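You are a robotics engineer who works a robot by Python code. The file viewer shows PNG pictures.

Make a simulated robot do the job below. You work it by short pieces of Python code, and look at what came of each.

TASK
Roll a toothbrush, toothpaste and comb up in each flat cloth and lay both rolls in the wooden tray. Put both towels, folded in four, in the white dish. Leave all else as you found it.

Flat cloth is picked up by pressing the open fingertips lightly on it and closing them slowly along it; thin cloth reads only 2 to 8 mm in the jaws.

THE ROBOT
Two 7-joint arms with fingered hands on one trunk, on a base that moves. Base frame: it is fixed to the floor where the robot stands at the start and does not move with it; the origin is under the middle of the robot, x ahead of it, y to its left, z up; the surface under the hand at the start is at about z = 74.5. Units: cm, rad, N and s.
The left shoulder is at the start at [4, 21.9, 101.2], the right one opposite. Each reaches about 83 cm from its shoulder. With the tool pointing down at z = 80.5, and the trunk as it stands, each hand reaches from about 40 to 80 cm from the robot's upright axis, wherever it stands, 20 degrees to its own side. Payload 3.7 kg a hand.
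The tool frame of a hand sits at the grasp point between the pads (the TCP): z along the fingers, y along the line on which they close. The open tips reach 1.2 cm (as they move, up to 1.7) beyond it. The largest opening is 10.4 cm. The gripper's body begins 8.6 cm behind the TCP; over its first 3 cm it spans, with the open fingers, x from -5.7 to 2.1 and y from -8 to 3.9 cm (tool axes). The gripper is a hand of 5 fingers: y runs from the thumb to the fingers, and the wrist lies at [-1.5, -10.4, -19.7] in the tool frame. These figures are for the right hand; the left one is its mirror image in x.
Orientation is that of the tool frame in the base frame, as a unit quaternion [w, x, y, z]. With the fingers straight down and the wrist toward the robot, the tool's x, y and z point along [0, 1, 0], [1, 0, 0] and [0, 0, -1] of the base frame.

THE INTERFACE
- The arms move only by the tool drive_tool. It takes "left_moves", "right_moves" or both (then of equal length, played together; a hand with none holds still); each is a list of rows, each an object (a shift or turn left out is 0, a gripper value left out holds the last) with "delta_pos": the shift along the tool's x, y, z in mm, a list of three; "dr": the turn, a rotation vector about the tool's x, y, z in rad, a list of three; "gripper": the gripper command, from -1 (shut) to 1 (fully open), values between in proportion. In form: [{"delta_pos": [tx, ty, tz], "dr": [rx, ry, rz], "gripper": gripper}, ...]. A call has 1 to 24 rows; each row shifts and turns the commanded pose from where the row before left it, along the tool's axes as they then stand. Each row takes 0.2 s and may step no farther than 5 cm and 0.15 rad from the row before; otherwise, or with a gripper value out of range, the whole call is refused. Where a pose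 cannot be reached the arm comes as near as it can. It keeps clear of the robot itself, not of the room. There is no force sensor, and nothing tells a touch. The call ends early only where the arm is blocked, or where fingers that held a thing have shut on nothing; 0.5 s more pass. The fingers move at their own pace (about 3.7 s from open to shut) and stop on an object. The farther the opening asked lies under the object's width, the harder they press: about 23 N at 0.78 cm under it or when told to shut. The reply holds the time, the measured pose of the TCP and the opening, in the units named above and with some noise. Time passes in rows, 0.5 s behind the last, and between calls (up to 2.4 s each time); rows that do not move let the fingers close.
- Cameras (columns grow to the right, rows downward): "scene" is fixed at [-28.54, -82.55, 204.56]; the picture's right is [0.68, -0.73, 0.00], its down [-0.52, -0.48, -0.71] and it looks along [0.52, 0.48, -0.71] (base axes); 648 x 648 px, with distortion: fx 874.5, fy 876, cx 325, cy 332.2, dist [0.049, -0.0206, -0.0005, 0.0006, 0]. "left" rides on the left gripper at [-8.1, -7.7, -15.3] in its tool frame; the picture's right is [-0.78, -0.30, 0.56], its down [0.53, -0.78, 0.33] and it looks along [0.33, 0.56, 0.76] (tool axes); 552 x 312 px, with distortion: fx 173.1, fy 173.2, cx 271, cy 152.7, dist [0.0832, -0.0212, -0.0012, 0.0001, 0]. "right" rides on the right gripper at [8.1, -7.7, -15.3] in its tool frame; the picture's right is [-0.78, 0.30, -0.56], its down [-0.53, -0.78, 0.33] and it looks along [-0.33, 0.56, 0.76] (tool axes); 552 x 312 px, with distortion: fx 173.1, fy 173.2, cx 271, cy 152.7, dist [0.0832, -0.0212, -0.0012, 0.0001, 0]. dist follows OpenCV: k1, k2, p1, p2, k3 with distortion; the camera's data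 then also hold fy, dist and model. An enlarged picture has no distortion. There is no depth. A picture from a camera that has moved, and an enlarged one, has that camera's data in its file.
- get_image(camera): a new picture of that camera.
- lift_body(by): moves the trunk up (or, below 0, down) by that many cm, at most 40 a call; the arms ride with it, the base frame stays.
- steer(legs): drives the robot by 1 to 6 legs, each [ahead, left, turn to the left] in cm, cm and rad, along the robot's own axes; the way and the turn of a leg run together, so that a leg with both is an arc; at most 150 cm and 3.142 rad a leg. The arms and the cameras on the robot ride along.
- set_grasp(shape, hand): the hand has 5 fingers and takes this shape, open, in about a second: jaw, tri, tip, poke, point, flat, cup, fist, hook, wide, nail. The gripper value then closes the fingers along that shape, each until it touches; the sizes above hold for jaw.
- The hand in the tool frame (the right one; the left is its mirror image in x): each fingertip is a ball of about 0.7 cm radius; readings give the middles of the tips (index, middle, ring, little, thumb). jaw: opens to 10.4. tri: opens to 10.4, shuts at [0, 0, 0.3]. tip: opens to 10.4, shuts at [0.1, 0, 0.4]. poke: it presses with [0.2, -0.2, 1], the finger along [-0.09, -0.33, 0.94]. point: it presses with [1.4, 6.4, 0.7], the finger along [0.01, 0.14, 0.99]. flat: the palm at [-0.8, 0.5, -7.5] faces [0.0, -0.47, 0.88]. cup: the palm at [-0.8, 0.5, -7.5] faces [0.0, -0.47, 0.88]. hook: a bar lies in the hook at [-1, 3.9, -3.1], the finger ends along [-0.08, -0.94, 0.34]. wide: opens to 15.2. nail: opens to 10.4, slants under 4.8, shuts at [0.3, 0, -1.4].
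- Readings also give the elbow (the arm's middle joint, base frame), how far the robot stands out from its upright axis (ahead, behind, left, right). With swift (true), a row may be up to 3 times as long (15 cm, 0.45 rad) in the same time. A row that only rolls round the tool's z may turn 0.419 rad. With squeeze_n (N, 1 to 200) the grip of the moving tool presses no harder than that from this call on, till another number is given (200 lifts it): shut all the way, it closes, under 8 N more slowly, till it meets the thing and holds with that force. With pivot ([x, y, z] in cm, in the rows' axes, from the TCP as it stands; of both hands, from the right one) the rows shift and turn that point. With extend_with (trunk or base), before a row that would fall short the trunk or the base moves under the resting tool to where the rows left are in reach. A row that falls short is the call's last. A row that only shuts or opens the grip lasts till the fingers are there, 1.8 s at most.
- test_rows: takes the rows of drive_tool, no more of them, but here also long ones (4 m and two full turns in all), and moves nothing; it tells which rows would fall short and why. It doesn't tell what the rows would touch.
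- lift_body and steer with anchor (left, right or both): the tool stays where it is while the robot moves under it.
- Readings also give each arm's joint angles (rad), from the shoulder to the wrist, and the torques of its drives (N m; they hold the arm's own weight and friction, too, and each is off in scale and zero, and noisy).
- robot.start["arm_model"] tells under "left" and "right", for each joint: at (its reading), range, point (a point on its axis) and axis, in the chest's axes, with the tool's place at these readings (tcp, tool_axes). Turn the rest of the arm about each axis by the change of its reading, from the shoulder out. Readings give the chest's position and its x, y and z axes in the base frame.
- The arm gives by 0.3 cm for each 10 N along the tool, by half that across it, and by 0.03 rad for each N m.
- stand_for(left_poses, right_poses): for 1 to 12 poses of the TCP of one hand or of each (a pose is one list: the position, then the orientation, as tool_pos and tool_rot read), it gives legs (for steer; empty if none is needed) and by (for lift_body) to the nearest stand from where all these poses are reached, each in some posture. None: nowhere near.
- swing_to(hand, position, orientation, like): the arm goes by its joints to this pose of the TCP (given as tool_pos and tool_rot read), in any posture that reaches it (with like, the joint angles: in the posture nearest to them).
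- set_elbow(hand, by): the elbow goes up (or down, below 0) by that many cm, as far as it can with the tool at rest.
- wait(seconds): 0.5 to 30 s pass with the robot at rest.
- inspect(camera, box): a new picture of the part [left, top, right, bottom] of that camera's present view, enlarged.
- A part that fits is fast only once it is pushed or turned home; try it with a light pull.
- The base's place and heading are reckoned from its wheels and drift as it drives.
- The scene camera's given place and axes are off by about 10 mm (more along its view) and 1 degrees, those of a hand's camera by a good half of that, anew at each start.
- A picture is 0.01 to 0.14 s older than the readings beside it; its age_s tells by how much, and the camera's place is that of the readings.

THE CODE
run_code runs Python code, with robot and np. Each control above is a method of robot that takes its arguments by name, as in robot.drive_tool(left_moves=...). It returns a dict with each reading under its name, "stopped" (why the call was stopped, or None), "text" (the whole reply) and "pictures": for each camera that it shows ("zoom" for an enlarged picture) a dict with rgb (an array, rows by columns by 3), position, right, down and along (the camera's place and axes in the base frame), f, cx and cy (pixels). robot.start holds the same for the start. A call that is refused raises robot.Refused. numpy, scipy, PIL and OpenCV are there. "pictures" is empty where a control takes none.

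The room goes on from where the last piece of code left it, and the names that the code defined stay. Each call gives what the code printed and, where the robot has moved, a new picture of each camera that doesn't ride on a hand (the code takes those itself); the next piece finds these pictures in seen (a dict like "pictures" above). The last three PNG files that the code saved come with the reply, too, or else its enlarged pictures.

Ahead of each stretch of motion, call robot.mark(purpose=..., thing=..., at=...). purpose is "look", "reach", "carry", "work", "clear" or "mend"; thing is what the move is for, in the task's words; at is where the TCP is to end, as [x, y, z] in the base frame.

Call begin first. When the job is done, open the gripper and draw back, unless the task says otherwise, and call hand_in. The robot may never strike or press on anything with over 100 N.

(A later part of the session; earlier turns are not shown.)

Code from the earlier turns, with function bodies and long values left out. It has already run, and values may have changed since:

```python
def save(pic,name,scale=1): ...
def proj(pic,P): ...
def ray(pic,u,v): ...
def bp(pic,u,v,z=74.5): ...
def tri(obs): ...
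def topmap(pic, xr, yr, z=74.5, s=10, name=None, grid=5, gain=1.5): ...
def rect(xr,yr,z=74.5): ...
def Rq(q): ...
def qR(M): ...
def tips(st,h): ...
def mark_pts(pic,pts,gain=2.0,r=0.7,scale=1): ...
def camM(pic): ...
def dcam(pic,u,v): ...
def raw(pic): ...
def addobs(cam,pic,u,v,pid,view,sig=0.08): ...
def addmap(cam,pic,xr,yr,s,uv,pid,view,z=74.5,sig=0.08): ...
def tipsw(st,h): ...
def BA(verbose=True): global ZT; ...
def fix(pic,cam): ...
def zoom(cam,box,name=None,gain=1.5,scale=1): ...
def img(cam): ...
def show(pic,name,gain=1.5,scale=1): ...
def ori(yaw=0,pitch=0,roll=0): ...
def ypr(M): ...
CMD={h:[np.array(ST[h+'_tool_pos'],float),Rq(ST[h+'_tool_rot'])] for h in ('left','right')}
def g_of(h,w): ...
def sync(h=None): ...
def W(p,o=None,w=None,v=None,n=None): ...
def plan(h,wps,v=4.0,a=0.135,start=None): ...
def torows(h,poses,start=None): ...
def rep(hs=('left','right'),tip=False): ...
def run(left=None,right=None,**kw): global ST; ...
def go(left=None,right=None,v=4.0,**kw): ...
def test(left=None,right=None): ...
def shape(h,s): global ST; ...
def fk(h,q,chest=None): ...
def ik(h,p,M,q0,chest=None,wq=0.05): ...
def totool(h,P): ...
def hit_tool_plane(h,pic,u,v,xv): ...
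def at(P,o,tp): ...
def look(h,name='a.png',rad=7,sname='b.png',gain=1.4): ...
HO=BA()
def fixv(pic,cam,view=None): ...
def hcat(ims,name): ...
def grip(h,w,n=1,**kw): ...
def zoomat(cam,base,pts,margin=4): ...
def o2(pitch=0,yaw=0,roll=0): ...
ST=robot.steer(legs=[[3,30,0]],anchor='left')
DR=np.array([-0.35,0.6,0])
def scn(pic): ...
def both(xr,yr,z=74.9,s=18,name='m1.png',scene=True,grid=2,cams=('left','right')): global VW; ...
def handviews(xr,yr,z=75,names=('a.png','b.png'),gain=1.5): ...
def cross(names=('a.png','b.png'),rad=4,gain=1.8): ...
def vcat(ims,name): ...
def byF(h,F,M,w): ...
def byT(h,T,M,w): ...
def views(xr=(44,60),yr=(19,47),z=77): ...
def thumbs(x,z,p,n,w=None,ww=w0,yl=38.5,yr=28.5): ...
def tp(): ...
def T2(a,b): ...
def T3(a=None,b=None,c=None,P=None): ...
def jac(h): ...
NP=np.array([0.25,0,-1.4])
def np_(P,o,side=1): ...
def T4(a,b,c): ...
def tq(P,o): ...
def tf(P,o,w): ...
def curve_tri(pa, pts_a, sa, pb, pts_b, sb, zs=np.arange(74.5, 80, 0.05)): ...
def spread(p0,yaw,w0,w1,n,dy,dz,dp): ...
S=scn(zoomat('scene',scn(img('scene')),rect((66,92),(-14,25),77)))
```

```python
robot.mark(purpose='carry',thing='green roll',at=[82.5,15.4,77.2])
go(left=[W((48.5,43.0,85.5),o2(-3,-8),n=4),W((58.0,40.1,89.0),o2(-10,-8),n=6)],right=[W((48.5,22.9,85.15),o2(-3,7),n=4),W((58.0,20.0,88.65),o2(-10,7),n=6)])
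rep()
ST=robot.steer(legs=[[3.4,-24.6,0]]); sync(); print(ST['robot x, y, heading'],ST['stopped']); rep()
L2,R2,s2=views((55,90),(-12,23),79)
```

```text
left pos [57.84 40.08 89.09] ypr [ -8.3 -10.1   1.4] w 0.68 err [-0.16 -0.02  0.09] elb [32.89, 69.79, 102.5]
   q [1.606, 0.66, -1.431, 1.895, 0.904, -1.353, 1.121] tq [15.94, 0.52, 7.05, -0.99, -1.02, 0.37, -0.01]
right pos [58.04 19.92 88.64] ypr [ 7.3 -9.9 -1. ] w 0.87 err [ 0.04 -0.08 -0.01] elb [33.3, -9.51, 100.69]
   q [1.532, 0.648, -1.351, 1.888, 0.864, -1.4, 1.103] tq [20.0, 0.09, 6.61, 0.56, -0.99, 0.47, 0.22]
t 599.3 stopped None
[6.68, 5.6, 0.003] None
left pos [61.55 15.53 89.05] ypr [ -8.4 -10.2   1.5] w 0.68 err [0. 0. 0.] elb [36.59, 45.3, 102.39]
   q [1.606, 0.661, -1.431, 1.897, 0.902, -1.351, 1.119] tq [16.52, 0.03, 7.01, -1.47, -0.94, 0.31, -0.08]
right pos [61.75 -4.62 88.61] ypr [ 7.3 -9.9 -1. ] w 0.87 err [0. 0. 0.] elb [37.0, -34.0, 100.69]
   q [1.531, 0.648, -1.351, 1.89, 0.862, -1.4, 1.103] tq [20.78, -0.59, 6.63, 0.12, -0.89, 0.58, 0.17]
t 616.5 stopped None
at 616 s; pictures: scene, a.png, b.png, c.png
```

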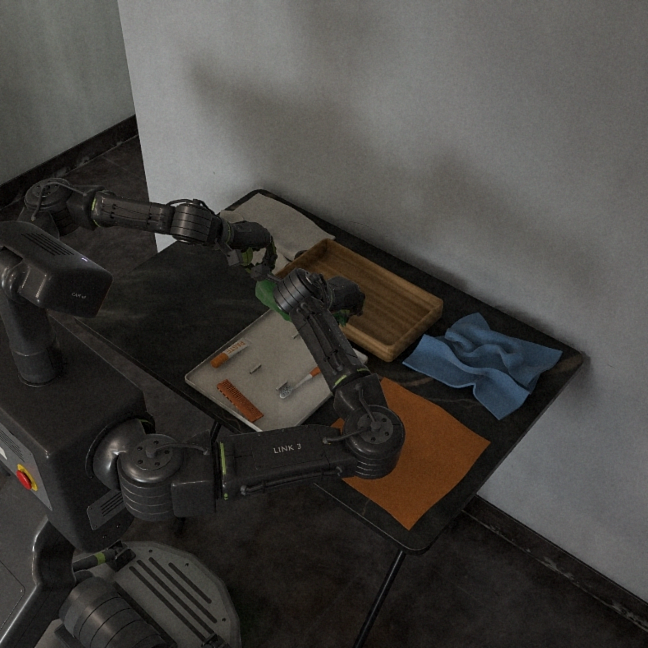

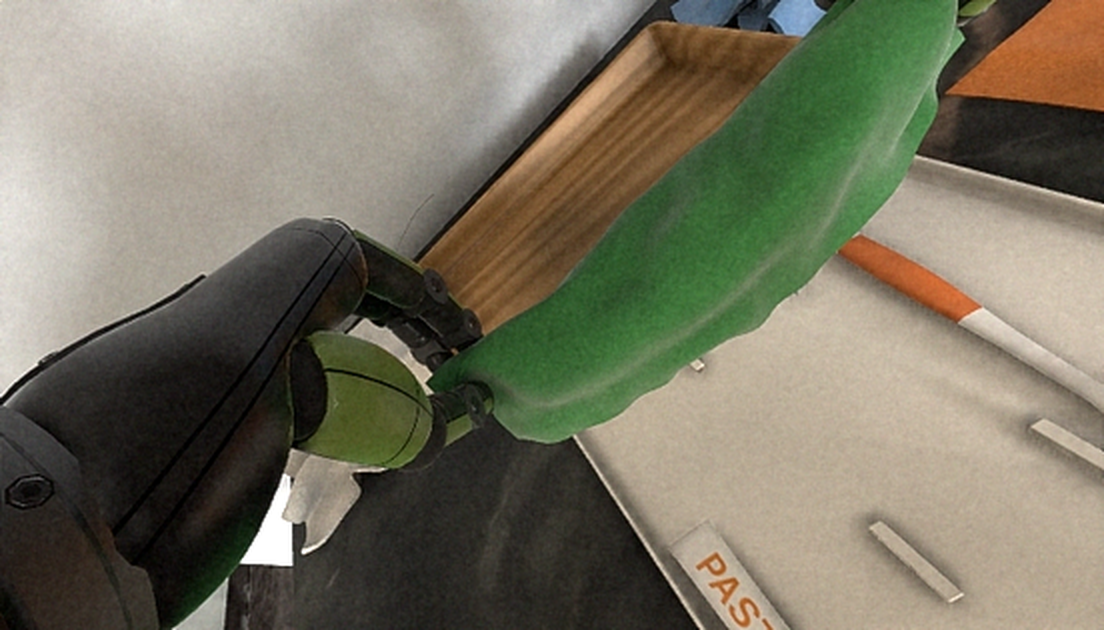

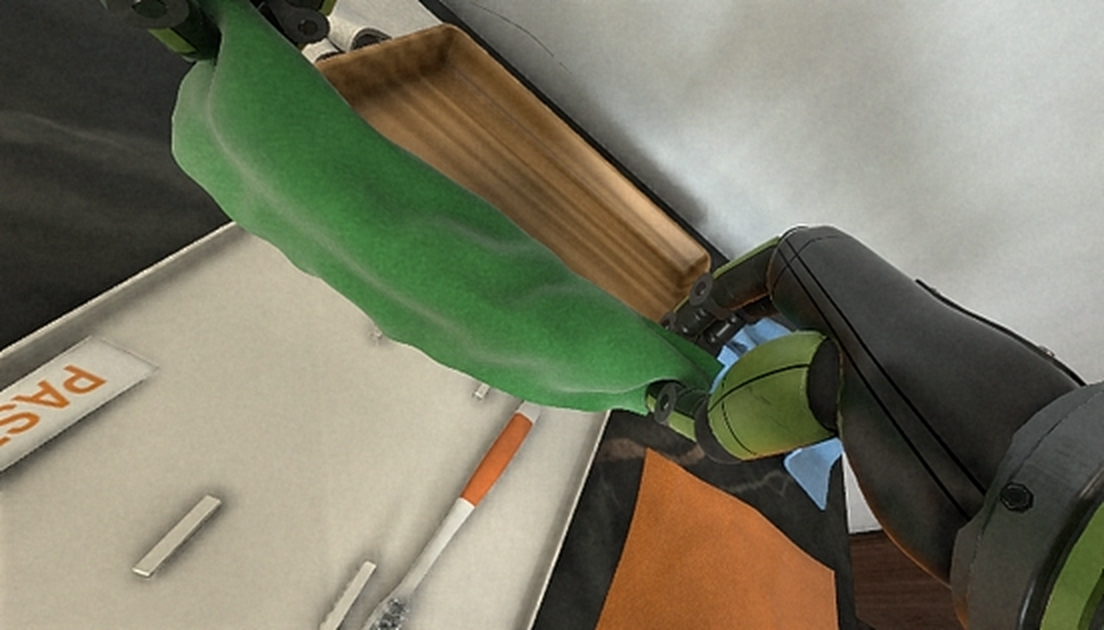

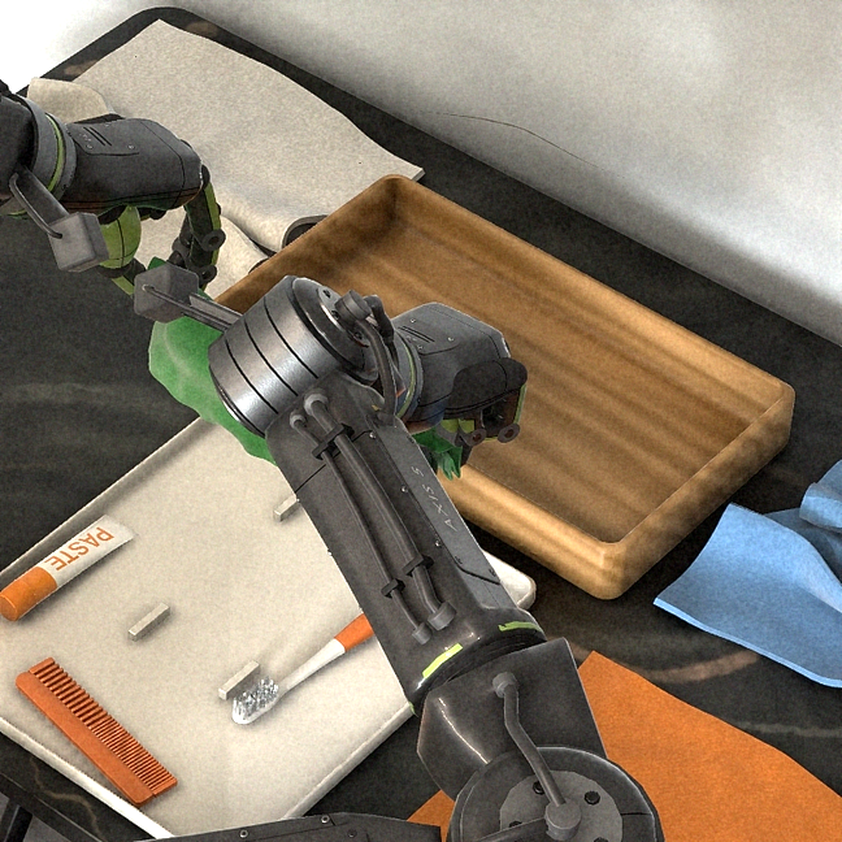

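```python
def cmpv(a=None,b=None,c=None,z=74.8):
    o=[]
    if a: o.append(('L',bp(fixv(L2,'left') if False else L2,a[0]/2,a[1]/2,z).round(2)))
    if b: o.append(('R',bp(R2,b[0]/2,b[1]/2,z).round(2)))
    if c: o.append(('S',bp(s2,c[0]/1.3,c[1]/1.3,z).round(2)))
    print(o)
print(HO)
cmpv((875,525),(213,497),(164,606),75.75); cmpv((956,597),(141,573),(132,632),75.75); cmpv((945,95),(647,448),(592,652),74.85)
cmpv((969,317),(467,502),(341,643),76.1)
cmpv((655,22),(708,258),(790,385),79); cmpv(None,(447,25),(395,176),79)
print(T3((655,22),(708,258),(790,385)),T3(None,(447,25),(395,176)))
print(T3((668,62),None,None) if 0 else '',T3(None,(447,66),(392,217)))
```

```text
{'left': array([ 0.087,  0.134, -0.236]), 'right': array([-0.108, -0.111,  0.188])}
[('L', array([52.08,  6.58, 75.75])), ('R', array([52.35,  7.16, 75.75])), ('S', array([51.65,  6.83, 75.75]))]
[('L', array([49.23,  6.38, 75.75])), ('R', array([49.47,  6.9 , 75.75])), ('S', array([48.97,  6.7 , 75.75]))]
[('L', array([ 67.23, -13.41,  74.85])), ('R', array([ 67.27, -12.38,  74.85])), ('S', array([ 66.55, -13.05,  74.85]))]
[('L', array([56.73, -2.6 , 76.1 ])), ('R', array([56.97, -2.05, 76.1 ])), ('S', array([56.33, -2.83, 76.1 ]))]
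[('L', array([ 89.08, -11.11,  79.  ])), ('R', array([88.13, -9.52, 79.  ])), ('S', array([ 88.61, -10.  ,  79.  ]))]
[('R', array([86.71, 22.17, 79.  ])), ('S', array([86.91, 21.12, 79.  ]))]
(array([ 88.19, -10.11,  79.3 ]), array([0.58, 0.66, 0.13])) (array([88.36, 22.73, 77.7 ]), array([0.4, 0.4]))
 (array([86.47, 20.94, 75.93]), array([0.02, 0.02]))
at 616 s; pictures: none, as the robot has not moved
```

```python
DR=DR+np.array([0.5,0.15,0])
robot.mark(purpose='carry',thing='green roll',at=[82.0,15.55,77.2])
go(left=[W((74.0,15.55,88.0),o2(-17,-8),n=6),W((82.0,15.55,85.0),o2(-22,-8),n=4),W((83.8,15.55,82.0),o2(-24,-8),n=3)],
   right=[W((74.4,-4.55,87.65),o2(-17,7),n=6),W((82.6,-4.55,84.65),o2(-22,7),n=4),W((84.5,-4.55,81.65),o2(-24,7),n=3)])
rep()
L2,R2,s2=views((72,90),(-12,23),78)
```

```text
left pos [83.76 15.63 82.13] ypr [ -8.7 -23.7   3.3] w 0.67 err [-0.04  0.08  0.13] elb [41.2, 34.1, 97.49]
   q [1.443, 0.272, -1.478, 0.901, 0.677, -0.689, 0.846] tq [21.76, 0.22, 5.61, -0.45, -0.53, 0.59, -0.04]
right pos [84.47 -4.38 81.75] ypr [  7.6 -24.   -3.1] w 0.86 err [-0.03  0.17  0.1 ] elb [41.4, -21.79, 96.22]
   q [1.398, 0.234, -1.375, 0.841, 0.618, -0.7, 0.799] tq [27.97, 0.03, 4.74, 1.71, -0.58, 0.87, 0.19]
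t 620.3 stopped None
at 620 s; pictures: scene, a.png, b.png, c.png
```

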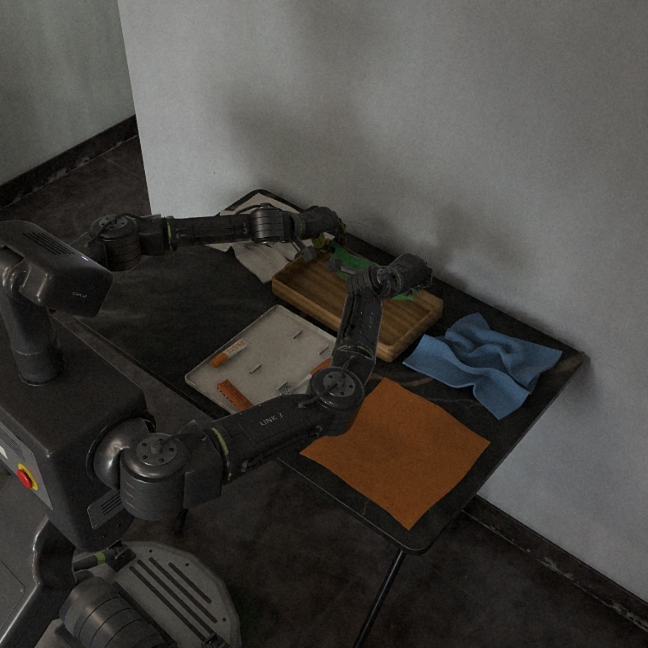

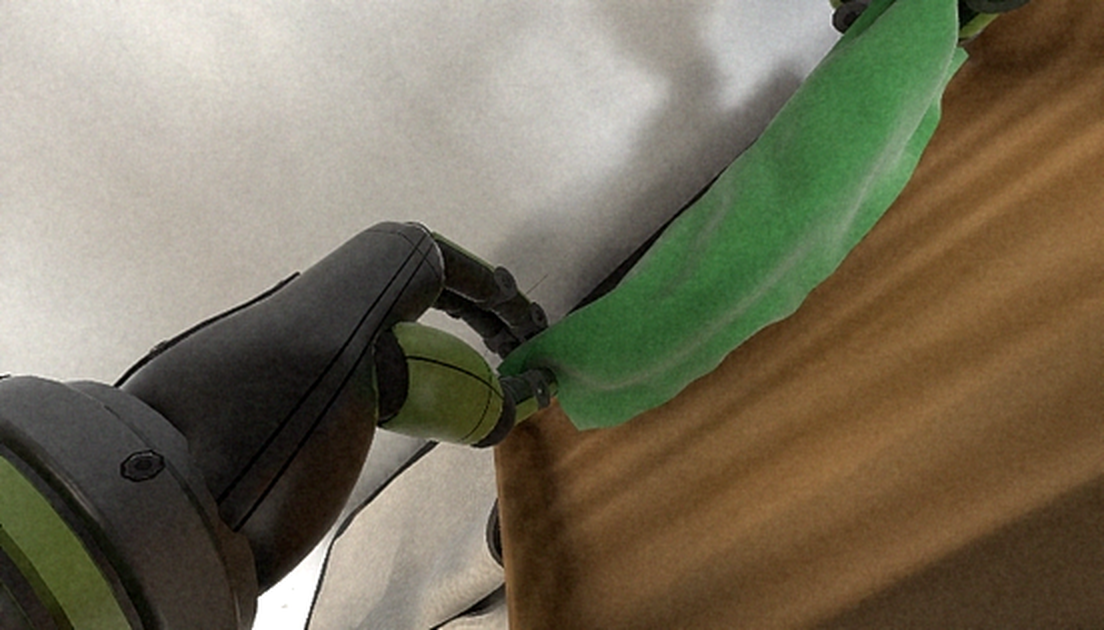

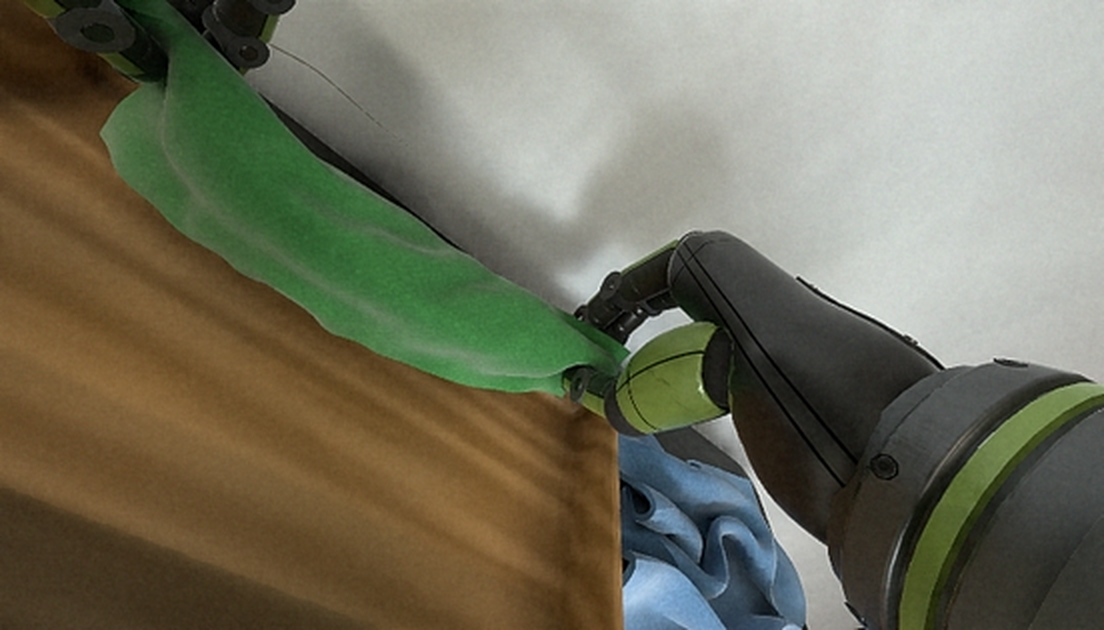

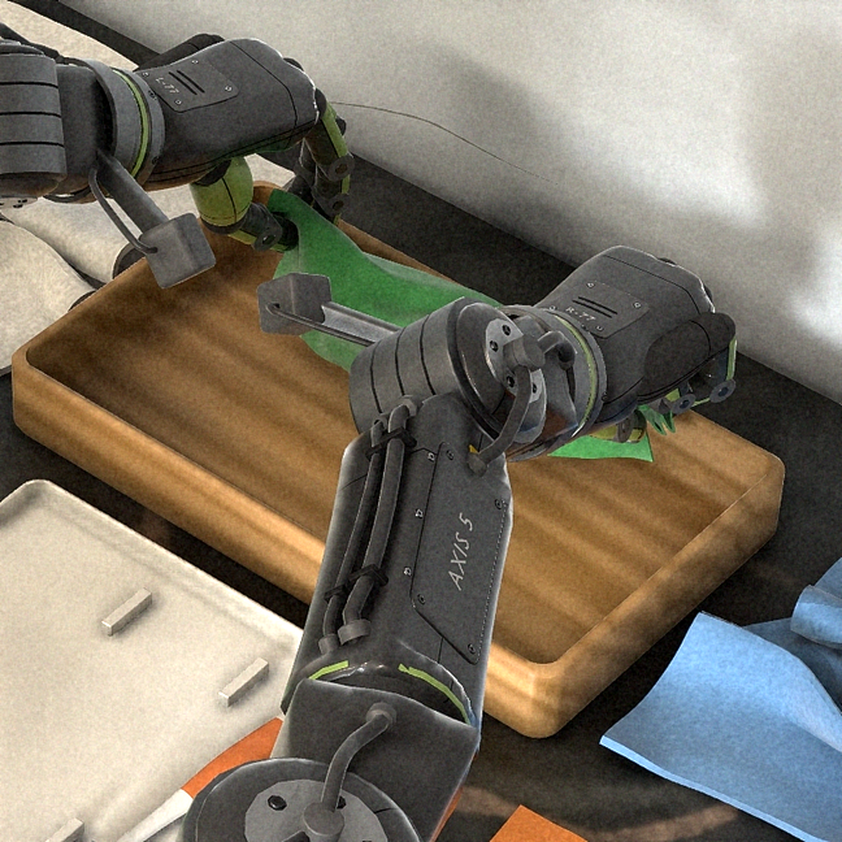

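```python
go(left=[W((83.7,15.55,80.3),n=3),W((82.6,15.55,78.6),n=3),W((81.5,15.55,77.6),n=3)],
   right=[W((84.4,-4.65,79.95),n=3),W((83.3,-4.65,78.25),n=3),W((82.2,-4.65,77.25),n=3)])
rep()
L2,R2,s2=views((72,90),(-12,23),77)
```

```text
left pos [81.41 15.6  77.71] ypr [ -8.7 -23.7   3.3] w 0.67 err [-0.09  0.05  0.11] elb [40.27, 35.8, 94.82]
   q [1.347, 0.33, -1.473, 1.035, 0.51, -0.709, 0.991] tq [20.35, 0.78, 5.74, 0.12, -0.66, 0.44, -0.04]
right pos [82.18 -4.52 77.39] ypr [  7.6 -24.   -3.1] w 0.86 err [-0.02  0.13  0.14] elb [40.48, -23.9, 93.9]
   q [1.318, 0.302, -1.414, 0.983, 0.48, -0.707, 0.963] tq [27.08, -1.2, 5.14, 1.66, -0.54, 0.7, 0.15]
t 622.7 stopped None
at 623 s; pictures: scene, a.png, b.png, c.png
```

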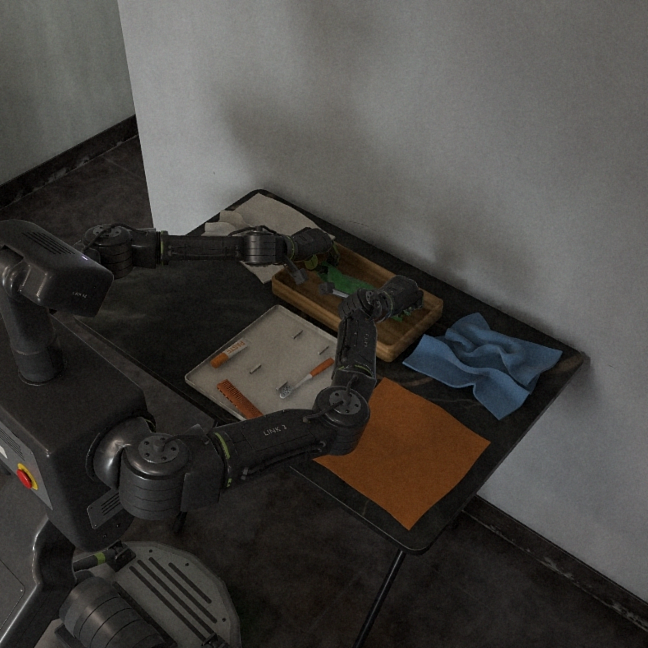

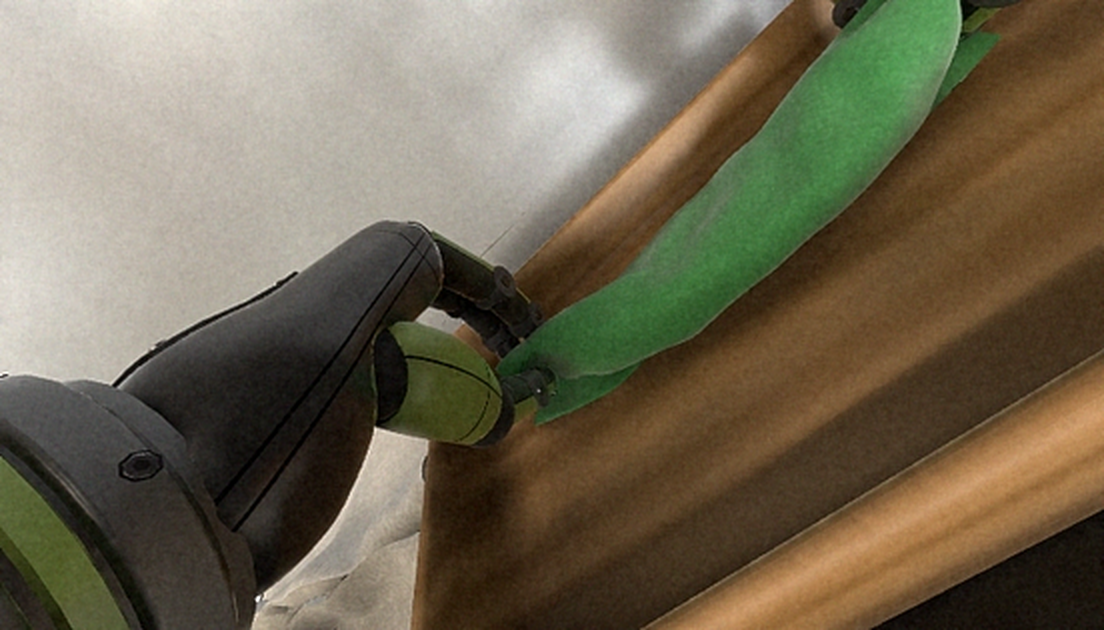

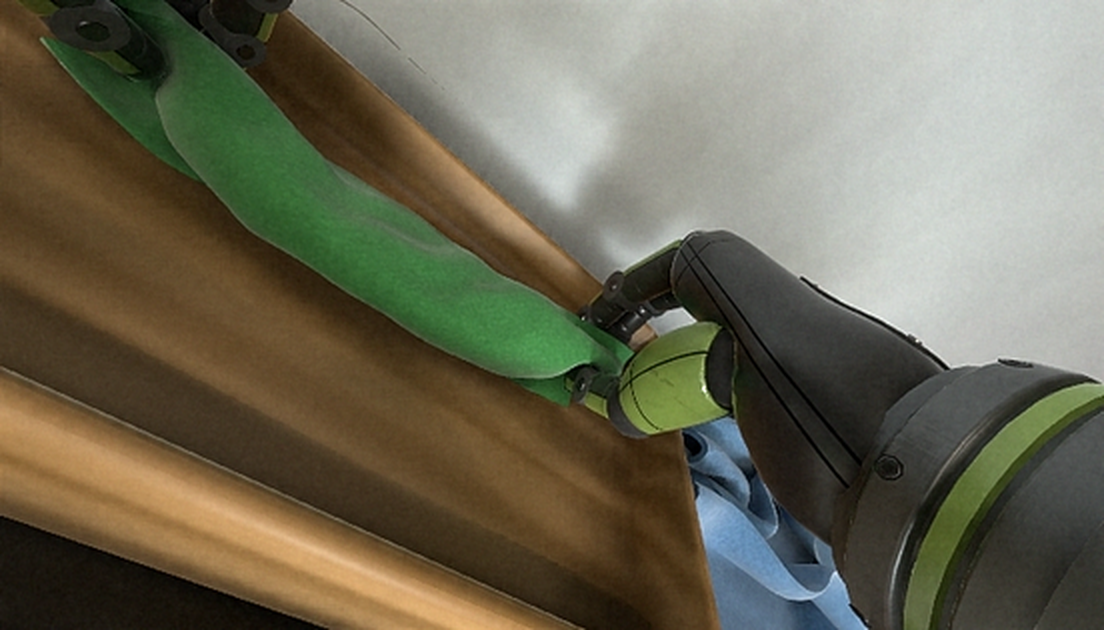

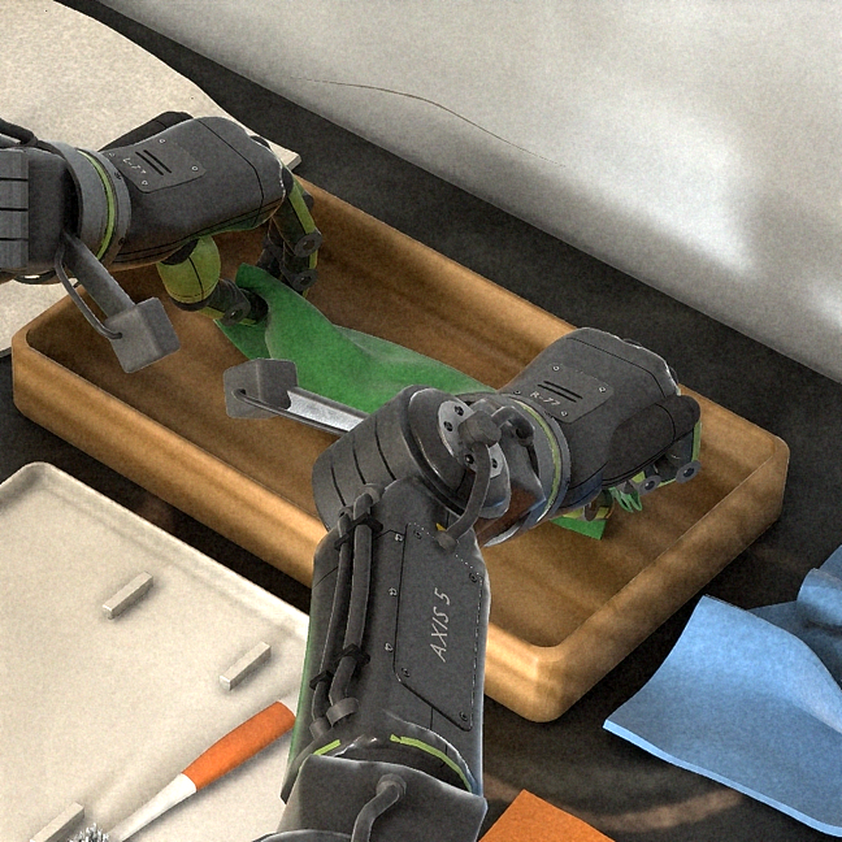

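```python
robot.mark(purpose='clear',thing='green roll',at=[66,17,88])
pl=CMD['left'][0].copy(); pr=CMD['right'][0].copy()
go(left=[W(pl+[0.5,0,0.15],w=2.8,n=4),W(pl+[0.2,1.2,3.0],n=3),W(pl+[-2,1.8,7.0],n=2)],
   right=[W(pr+[0.5,0,0.15],w=2.8,n=4),W(pr+[0.2,-1.2,3.0],n=3),W(pr+[-2,-1.8,7.0],n=2)])
rep()
L2,R2,s2=views((72,90),(-12,23),77)
```

```text
left pos [79.44 17.4  84.63] ypr [ -8.7 -23.7   3.3] w 2.9 err [-0.06  0.05  0.03] elb [39.59, 39.5, 98.29]
   q [1.461, 0.454, -1.464, 1.239, 0.625, -0.838, 0.948] tq [19.97, 0.74, 6.55, 0.05, -0.82, 0.42, 0.02]
right pos [80.15 -6.37 84.31] ypr [  7.5 -24.   -3.1] w 2.74 err [-0.05  0.08  0.06] elb [39.89, -27.81, 97.3]
   q [1.422, 0.429, -1.401, 1.203, 0.588, -0.852, 0.925] tq [25.35, -0.85, 6.01, 1.78, -0.63, 0.77, 0.16]
t 625.2 stopped None
at 625 s; pictures: scene, a.png, b.png, c.png
```

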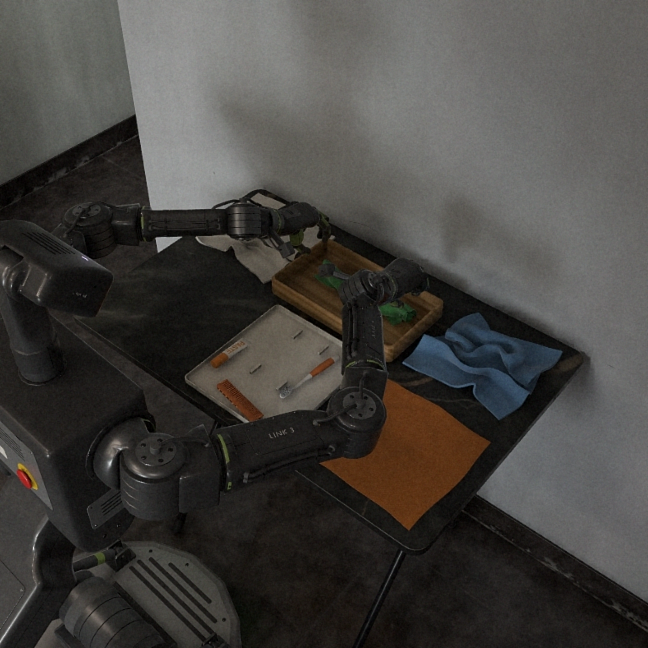

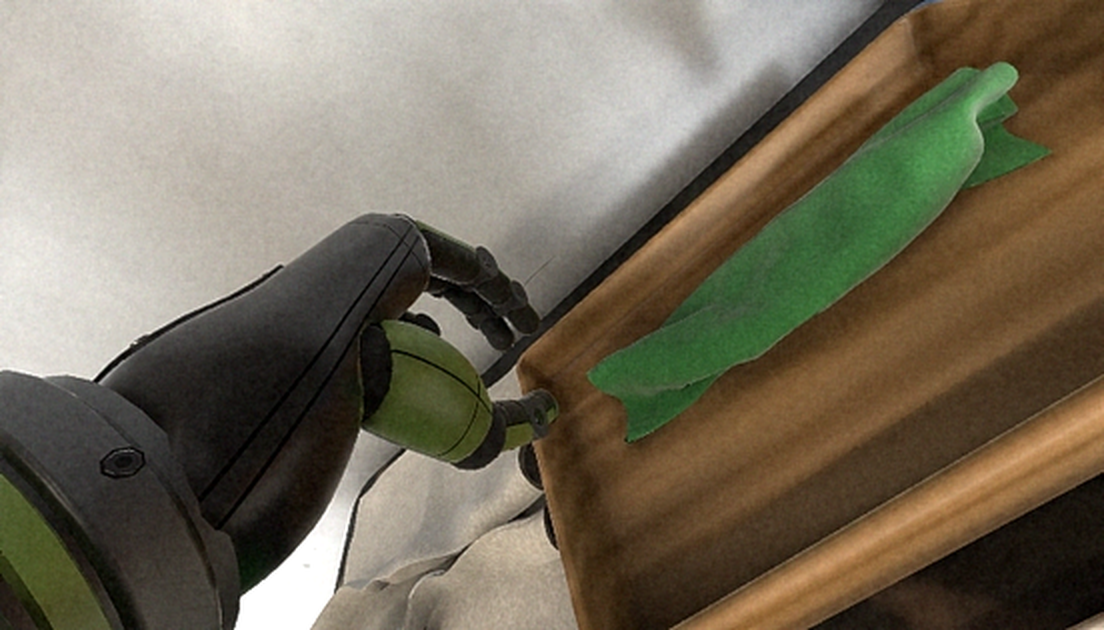

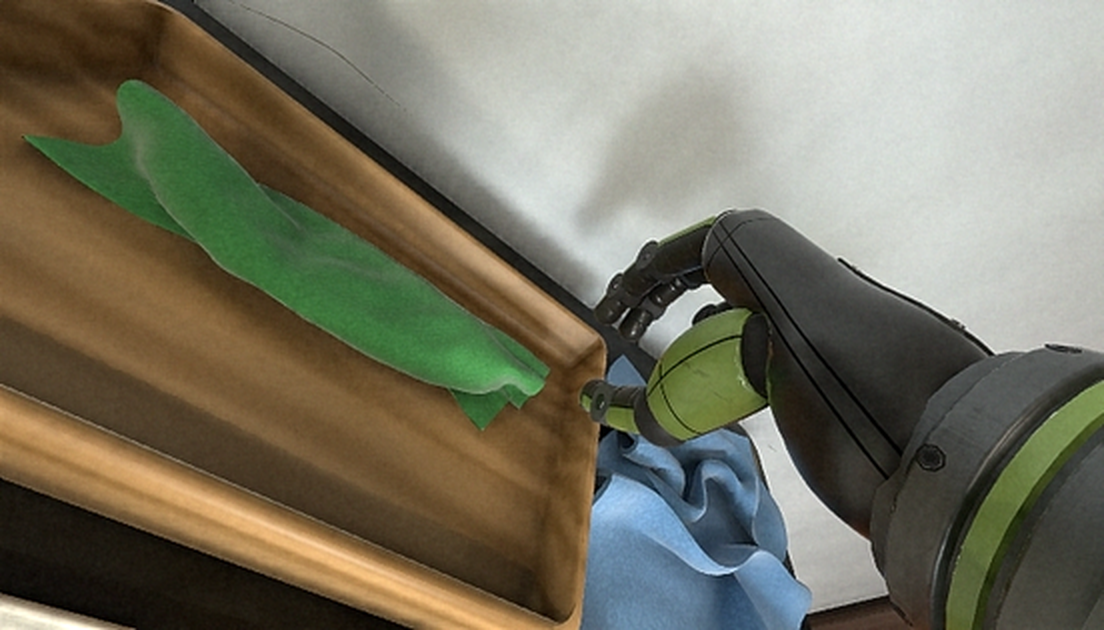

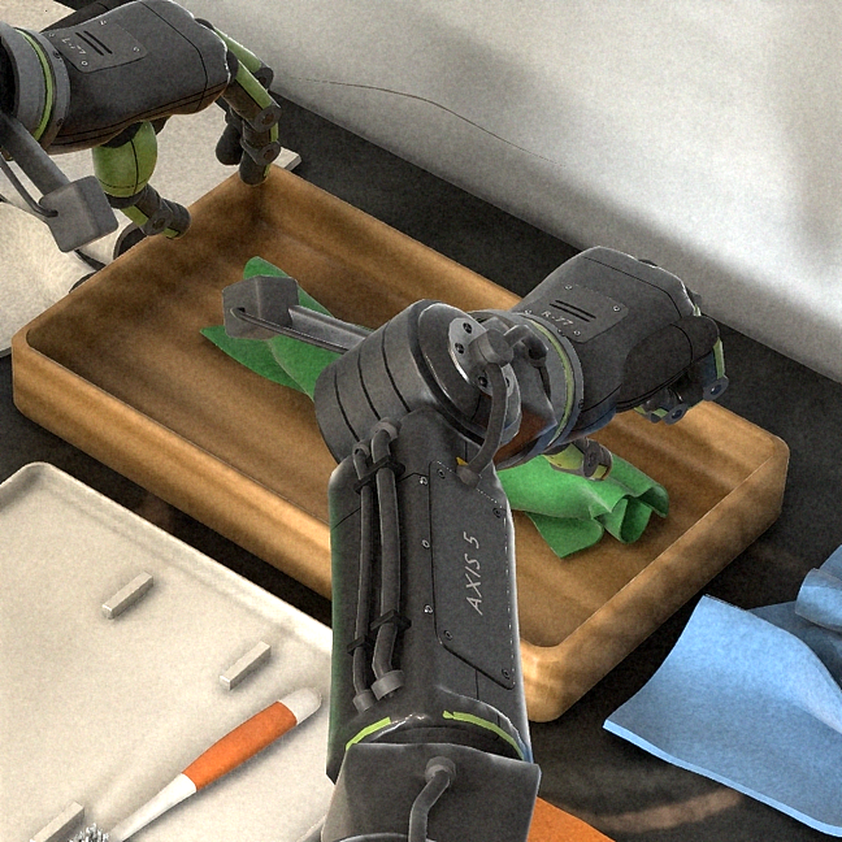

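```python
robot.mark(purpose='clear',thing='green roll',at=[52,24,88])
go(left=[W((66,20,89),o2(-10,-14),n=4),W((52,24,88),o2(0,-25),n=5)],right=[W((66,-8,89),o2(-10,10),n=4),W((52,-9,88),o2(0,12),n=5)])
rep()
both((38,70),(-12,20),z=75.6,s=16,name='m1.png')
S=scn(zoomat('scene',scn(img('scene')),rect((68,90),(-12,23),77))); show(S,'c.png',2,1.3)
```

```text
left pos [51.9  24.1  88.09] ypr [-24.7   0.1  -0.1] w 2.9 err [-0.1   0.1   0.09] elb [27.5, 54.09, 102.11]
   q [1.595, 1.061, -1.361, 2.122, 1.314, -1.241, 0.668] tq [13.05, -0.47, 6.41, -1.65, -0.5, 0.57, -0.07]
right pos [51.9  -8.85 88.03] ypr [12.  -0.1 -0.1] w 2.73 err [-0.1   0.15  0.03] elb [32.4, -39.48, 101.2]
   q [1.538, 0.871, -1.292, 2.162, 1.127, -1.478, 1.056] tq [16.28, 0.0, 5.83, -0.05, -0.74, 0.6, 0.18]
t 628.0 stopped None
at 628 s; pictures: scene, m1.png, c.png
```

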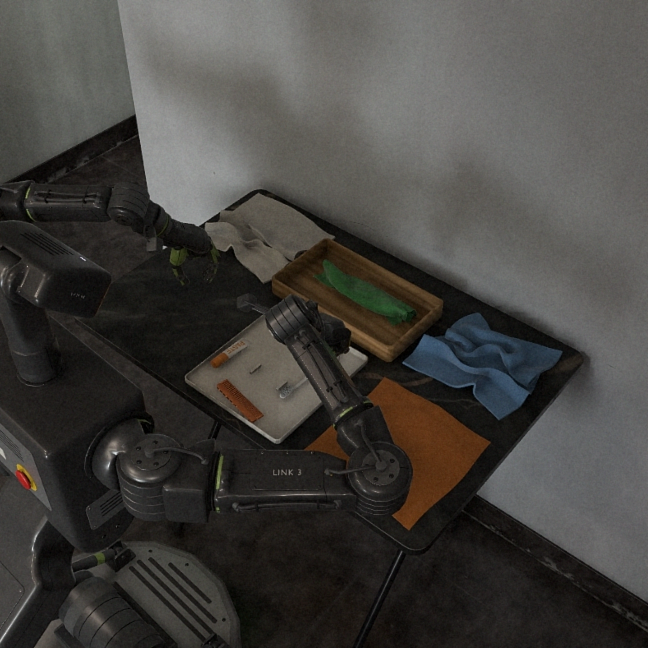

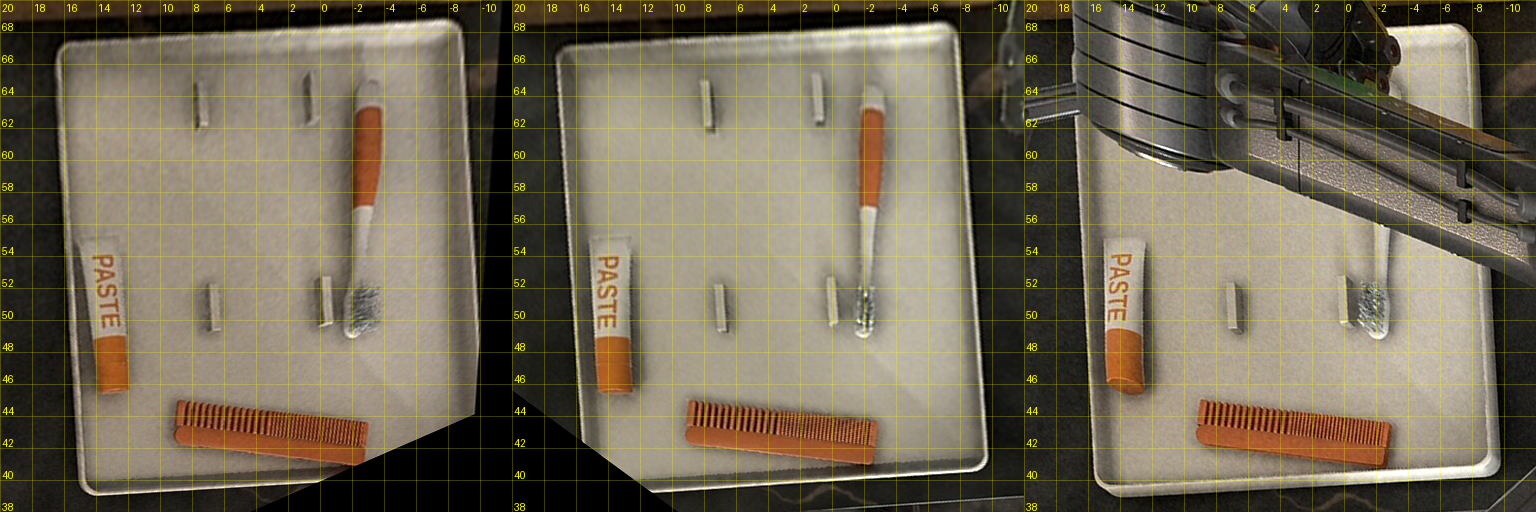

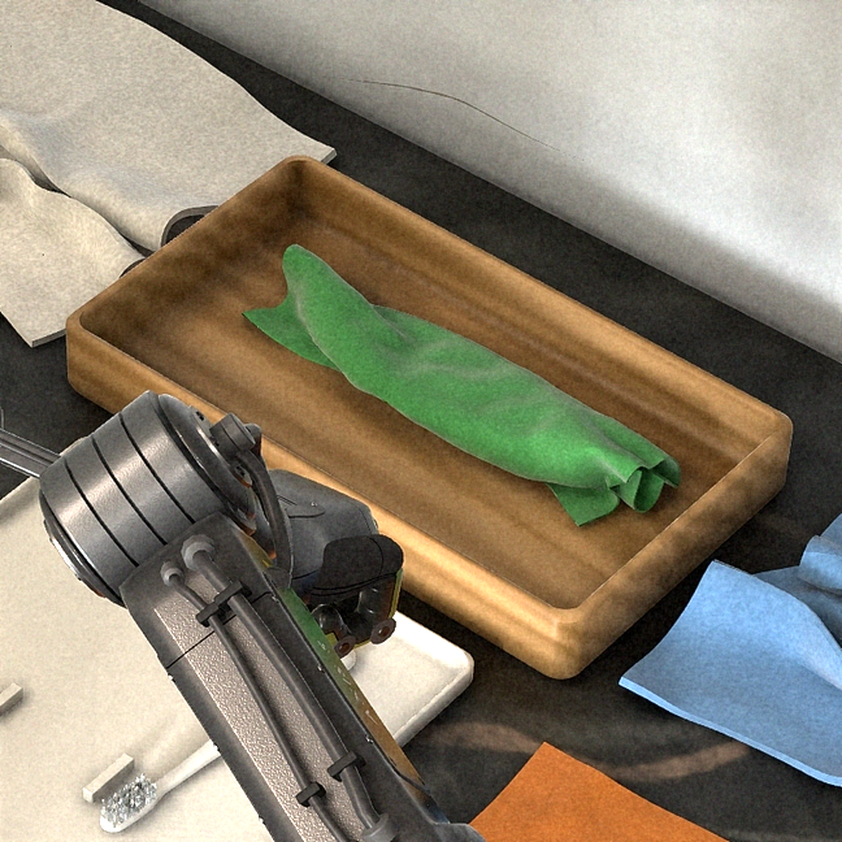

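```python
robot.mark(purpose='reach',thing='orange comb',at=[43,3.2,80])
ST=robot.steer(legs=[[-3.3,-31.9,0]]); sync(); print(ST['robot x, y, heading'],ST['stopped']); rep()
shape('left','nail'); sync('left'); rep(('left',),tip=True)
both((38,72),(-42,-10),z=74.85,s=15,name='m1.png')
print(NP)
```

```text
[3.12, -26.88, 0.003] None
left pos [48.42 -8.2  88.11] ypr [-24.7   0.1  -0.1] w 2.9 err [0. 0. 0.] elb [24.01, 21.9, 102.18]
   q [1.595, 1.059, -1.361, 2.122, 1.314, -1.241, 0.668] tq [13.11, 0.34, 6.48, -1.58, -0.49, 0.51, -0.05]
right pos [ 48.45 -41.14  88.04] ypr [12.  -0.1  0.1] w 2.73 err [0. 0. 0.] elb [29.0, -71.7, 101.2]
   q [1.538, 0.873, -1.292, 2.162, 1.127, -1.477, 1.056] tq [16.59, -0.15, 6.03, 0.0, -0.67, 0.52, 0.19]
t 630.5 stopped None
left pos [48.45 -8.13 88.1 ] ypr [-24.7   0.1  -0.1] w 9.58 err [0. 0. 0.] elb [24.01, 21.9, 102.18]
   q [1.595, 1.059, -1.361, 2.122, 1.314, -1.241, 0.668] tq [12.61, 0.23, 6.55, -1.37, -0.49, 0.54, -0.03]
   tips [[-0.04, 5.72, 0.1], [0.88, -0.4, -4.4], [2.51, -0.7, -5.48], [3.57, -0.78, -6.17], [-0.01, -5.78, 0.15]]
t 631.5 stopped None
[ 0.25  0.   -1.4 ]
at 635 s; pictures: scene, m1.png
```

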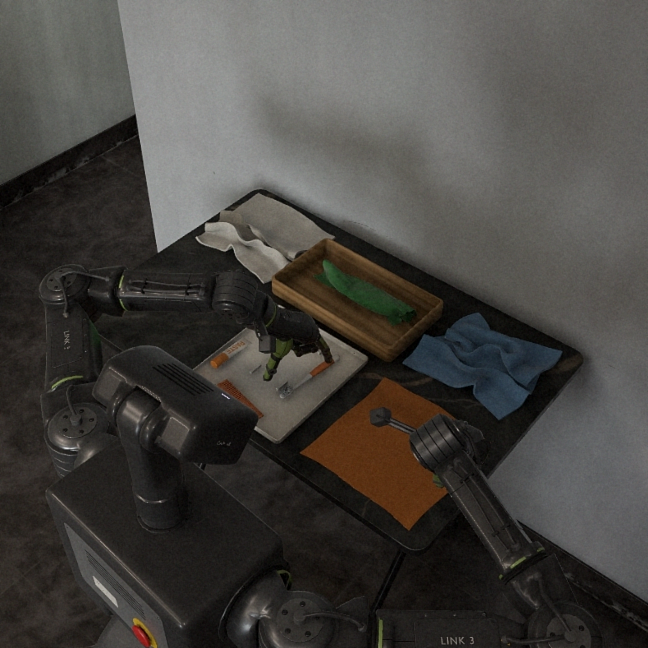

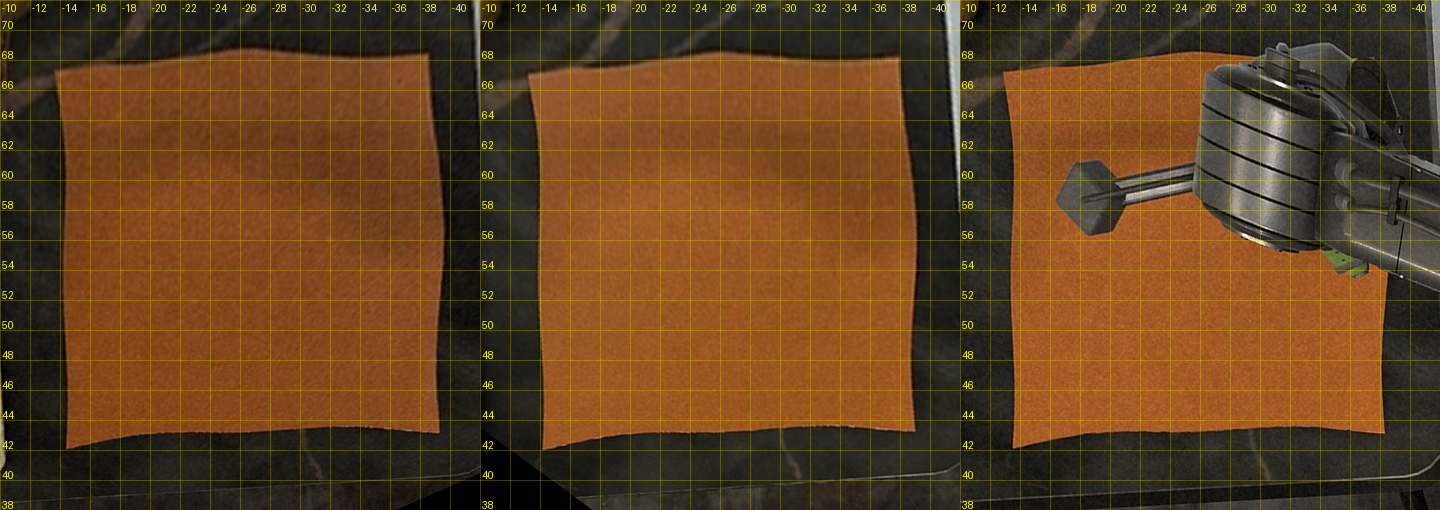

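```python
DR=DR+np.array([-0.05,-0.75,0])
robot.mark(purpose='reach',thing='orange comb',at=[39.9,2.8,80])
oC=o2(12,-8)
def tfi(P,o,w,z=0.3): return np.array(P,float)-o@np.array([0,0.7+w/2,z])
test([W(tfi((42.95,2.45,79.0),oC,5.5),oC),W(tfi((42.95,2.45,76.1),oC,5.5),oC),W(np_((45.3,2.3,75.9),o2(0,-6),-1),o2(0,-6))])
go(left=[W((43.5,-1.0,84.5),o2(7,-14),w=5.5,n=4),W(tfi((42.95,2.45,78.6),oC,5.5),oC,n=4)])
rep(('left',),tip=True)
both((38,58),(-8,18),z=75.5,s=22,name='m1.png',cams=('left',))
print(tips(ST,'left').round(2))
```

```text
every row is in reach
left fingertips at the last pose, as now bent (base frame): [[51.2, 1.9, 74.2], [45.1, 3.4, 79.1], [45.0, 5.1, 79.9], [45.0, 6.2, 80.6], [39.5, 3.1, 74.2]]
left pos [39.77  2.91 79.53] ypr [-8.1 11.6 -1.6] w 5.5 err [ 0.1  -0.02 -0.07] elb [12.89, 26.32, 100.69]
   q [1.422, 1.442, -1.426, 2.292, 1.274, -1.234, 0.761] tq [7.84, 1.23, 5.8, -0.99, -0.43, 0.41, -0.05]
   tips [[0.04, 3.44, -0.89], [0.94, -0.4, -4.73], [2.51, -0.7, -5.48], [3.57, -0.78, -6.17], [0.02, -3.49, -0.84]]
t 638.7 stopped None
[[43.29  2.48 79.71]
 [40.47  3.9  84.22]
 [40.54  5.49 84.97]
 [40.75  6.55 85.63]
 [36.56  3.41 81.05]]
at 639 s; pictures: scene, m1.png
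```

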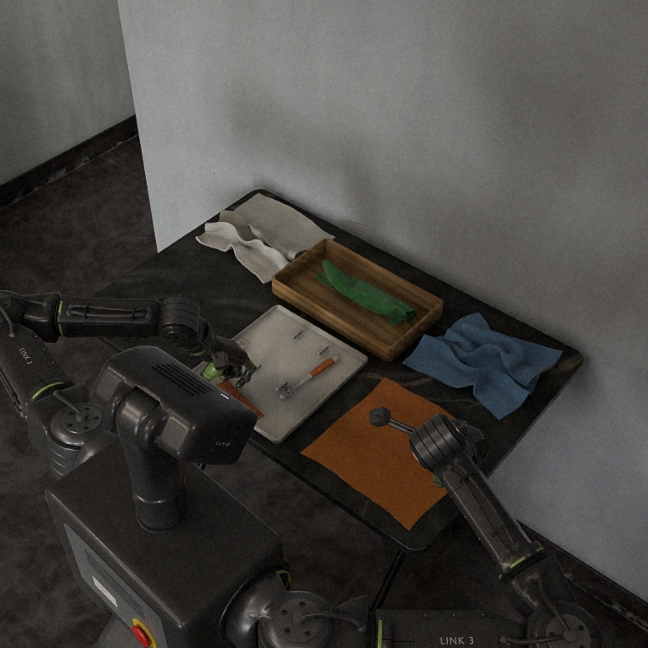

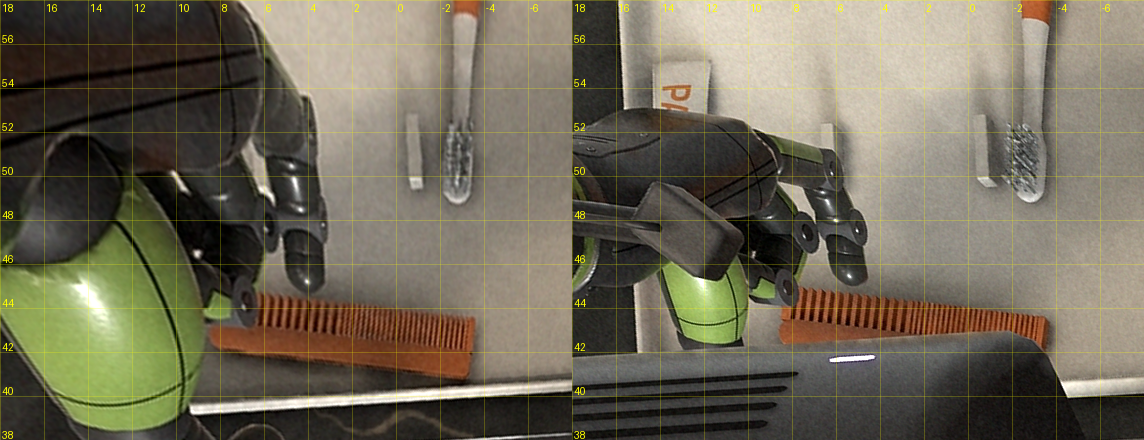

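```python
def at_tip(P,o,t): return np.array(P,float)-o@np.array(t,float)
TI=(0.04,3.44,-0.89)
robot.mark(purpose='work',thing='orange comb',at=list(at_tip((45.4,2.2,76.2),oC,TI)))
go(left=[W(at_tip((42.8,2.5,77.0),oC,TI),n=3),W(at_tip((42.8,2.5,76.25),oC,TI),n=3)])
rep(('left',)); print(tips(ST,'left').round(2)[[0,4]])
L2=zoomat('left',img('left'),rect((39,50),(-5,10),75.5)); show(L2,'a.png',1.5,2)
```

```text
left pos [39.45  2.89 76.18] ypr [-8.1 11.3 -1.6] w 5.46 err [ 0.17 -0.05  0.09] elb [12.59, 26.3, 100.2]
   q [1.34, 1.447, -1.473, 2.295, 1.166, -1.145, 0.796] tq [6.44, 2.4, 4.59, 0.04, -0.18, 0.27, -0.02]
t 640.1 stopped None
[[42.87  2.51 76.44]
 [36.23  3.4  77.69]]
at 640 s; pictures: scene, a.png
```

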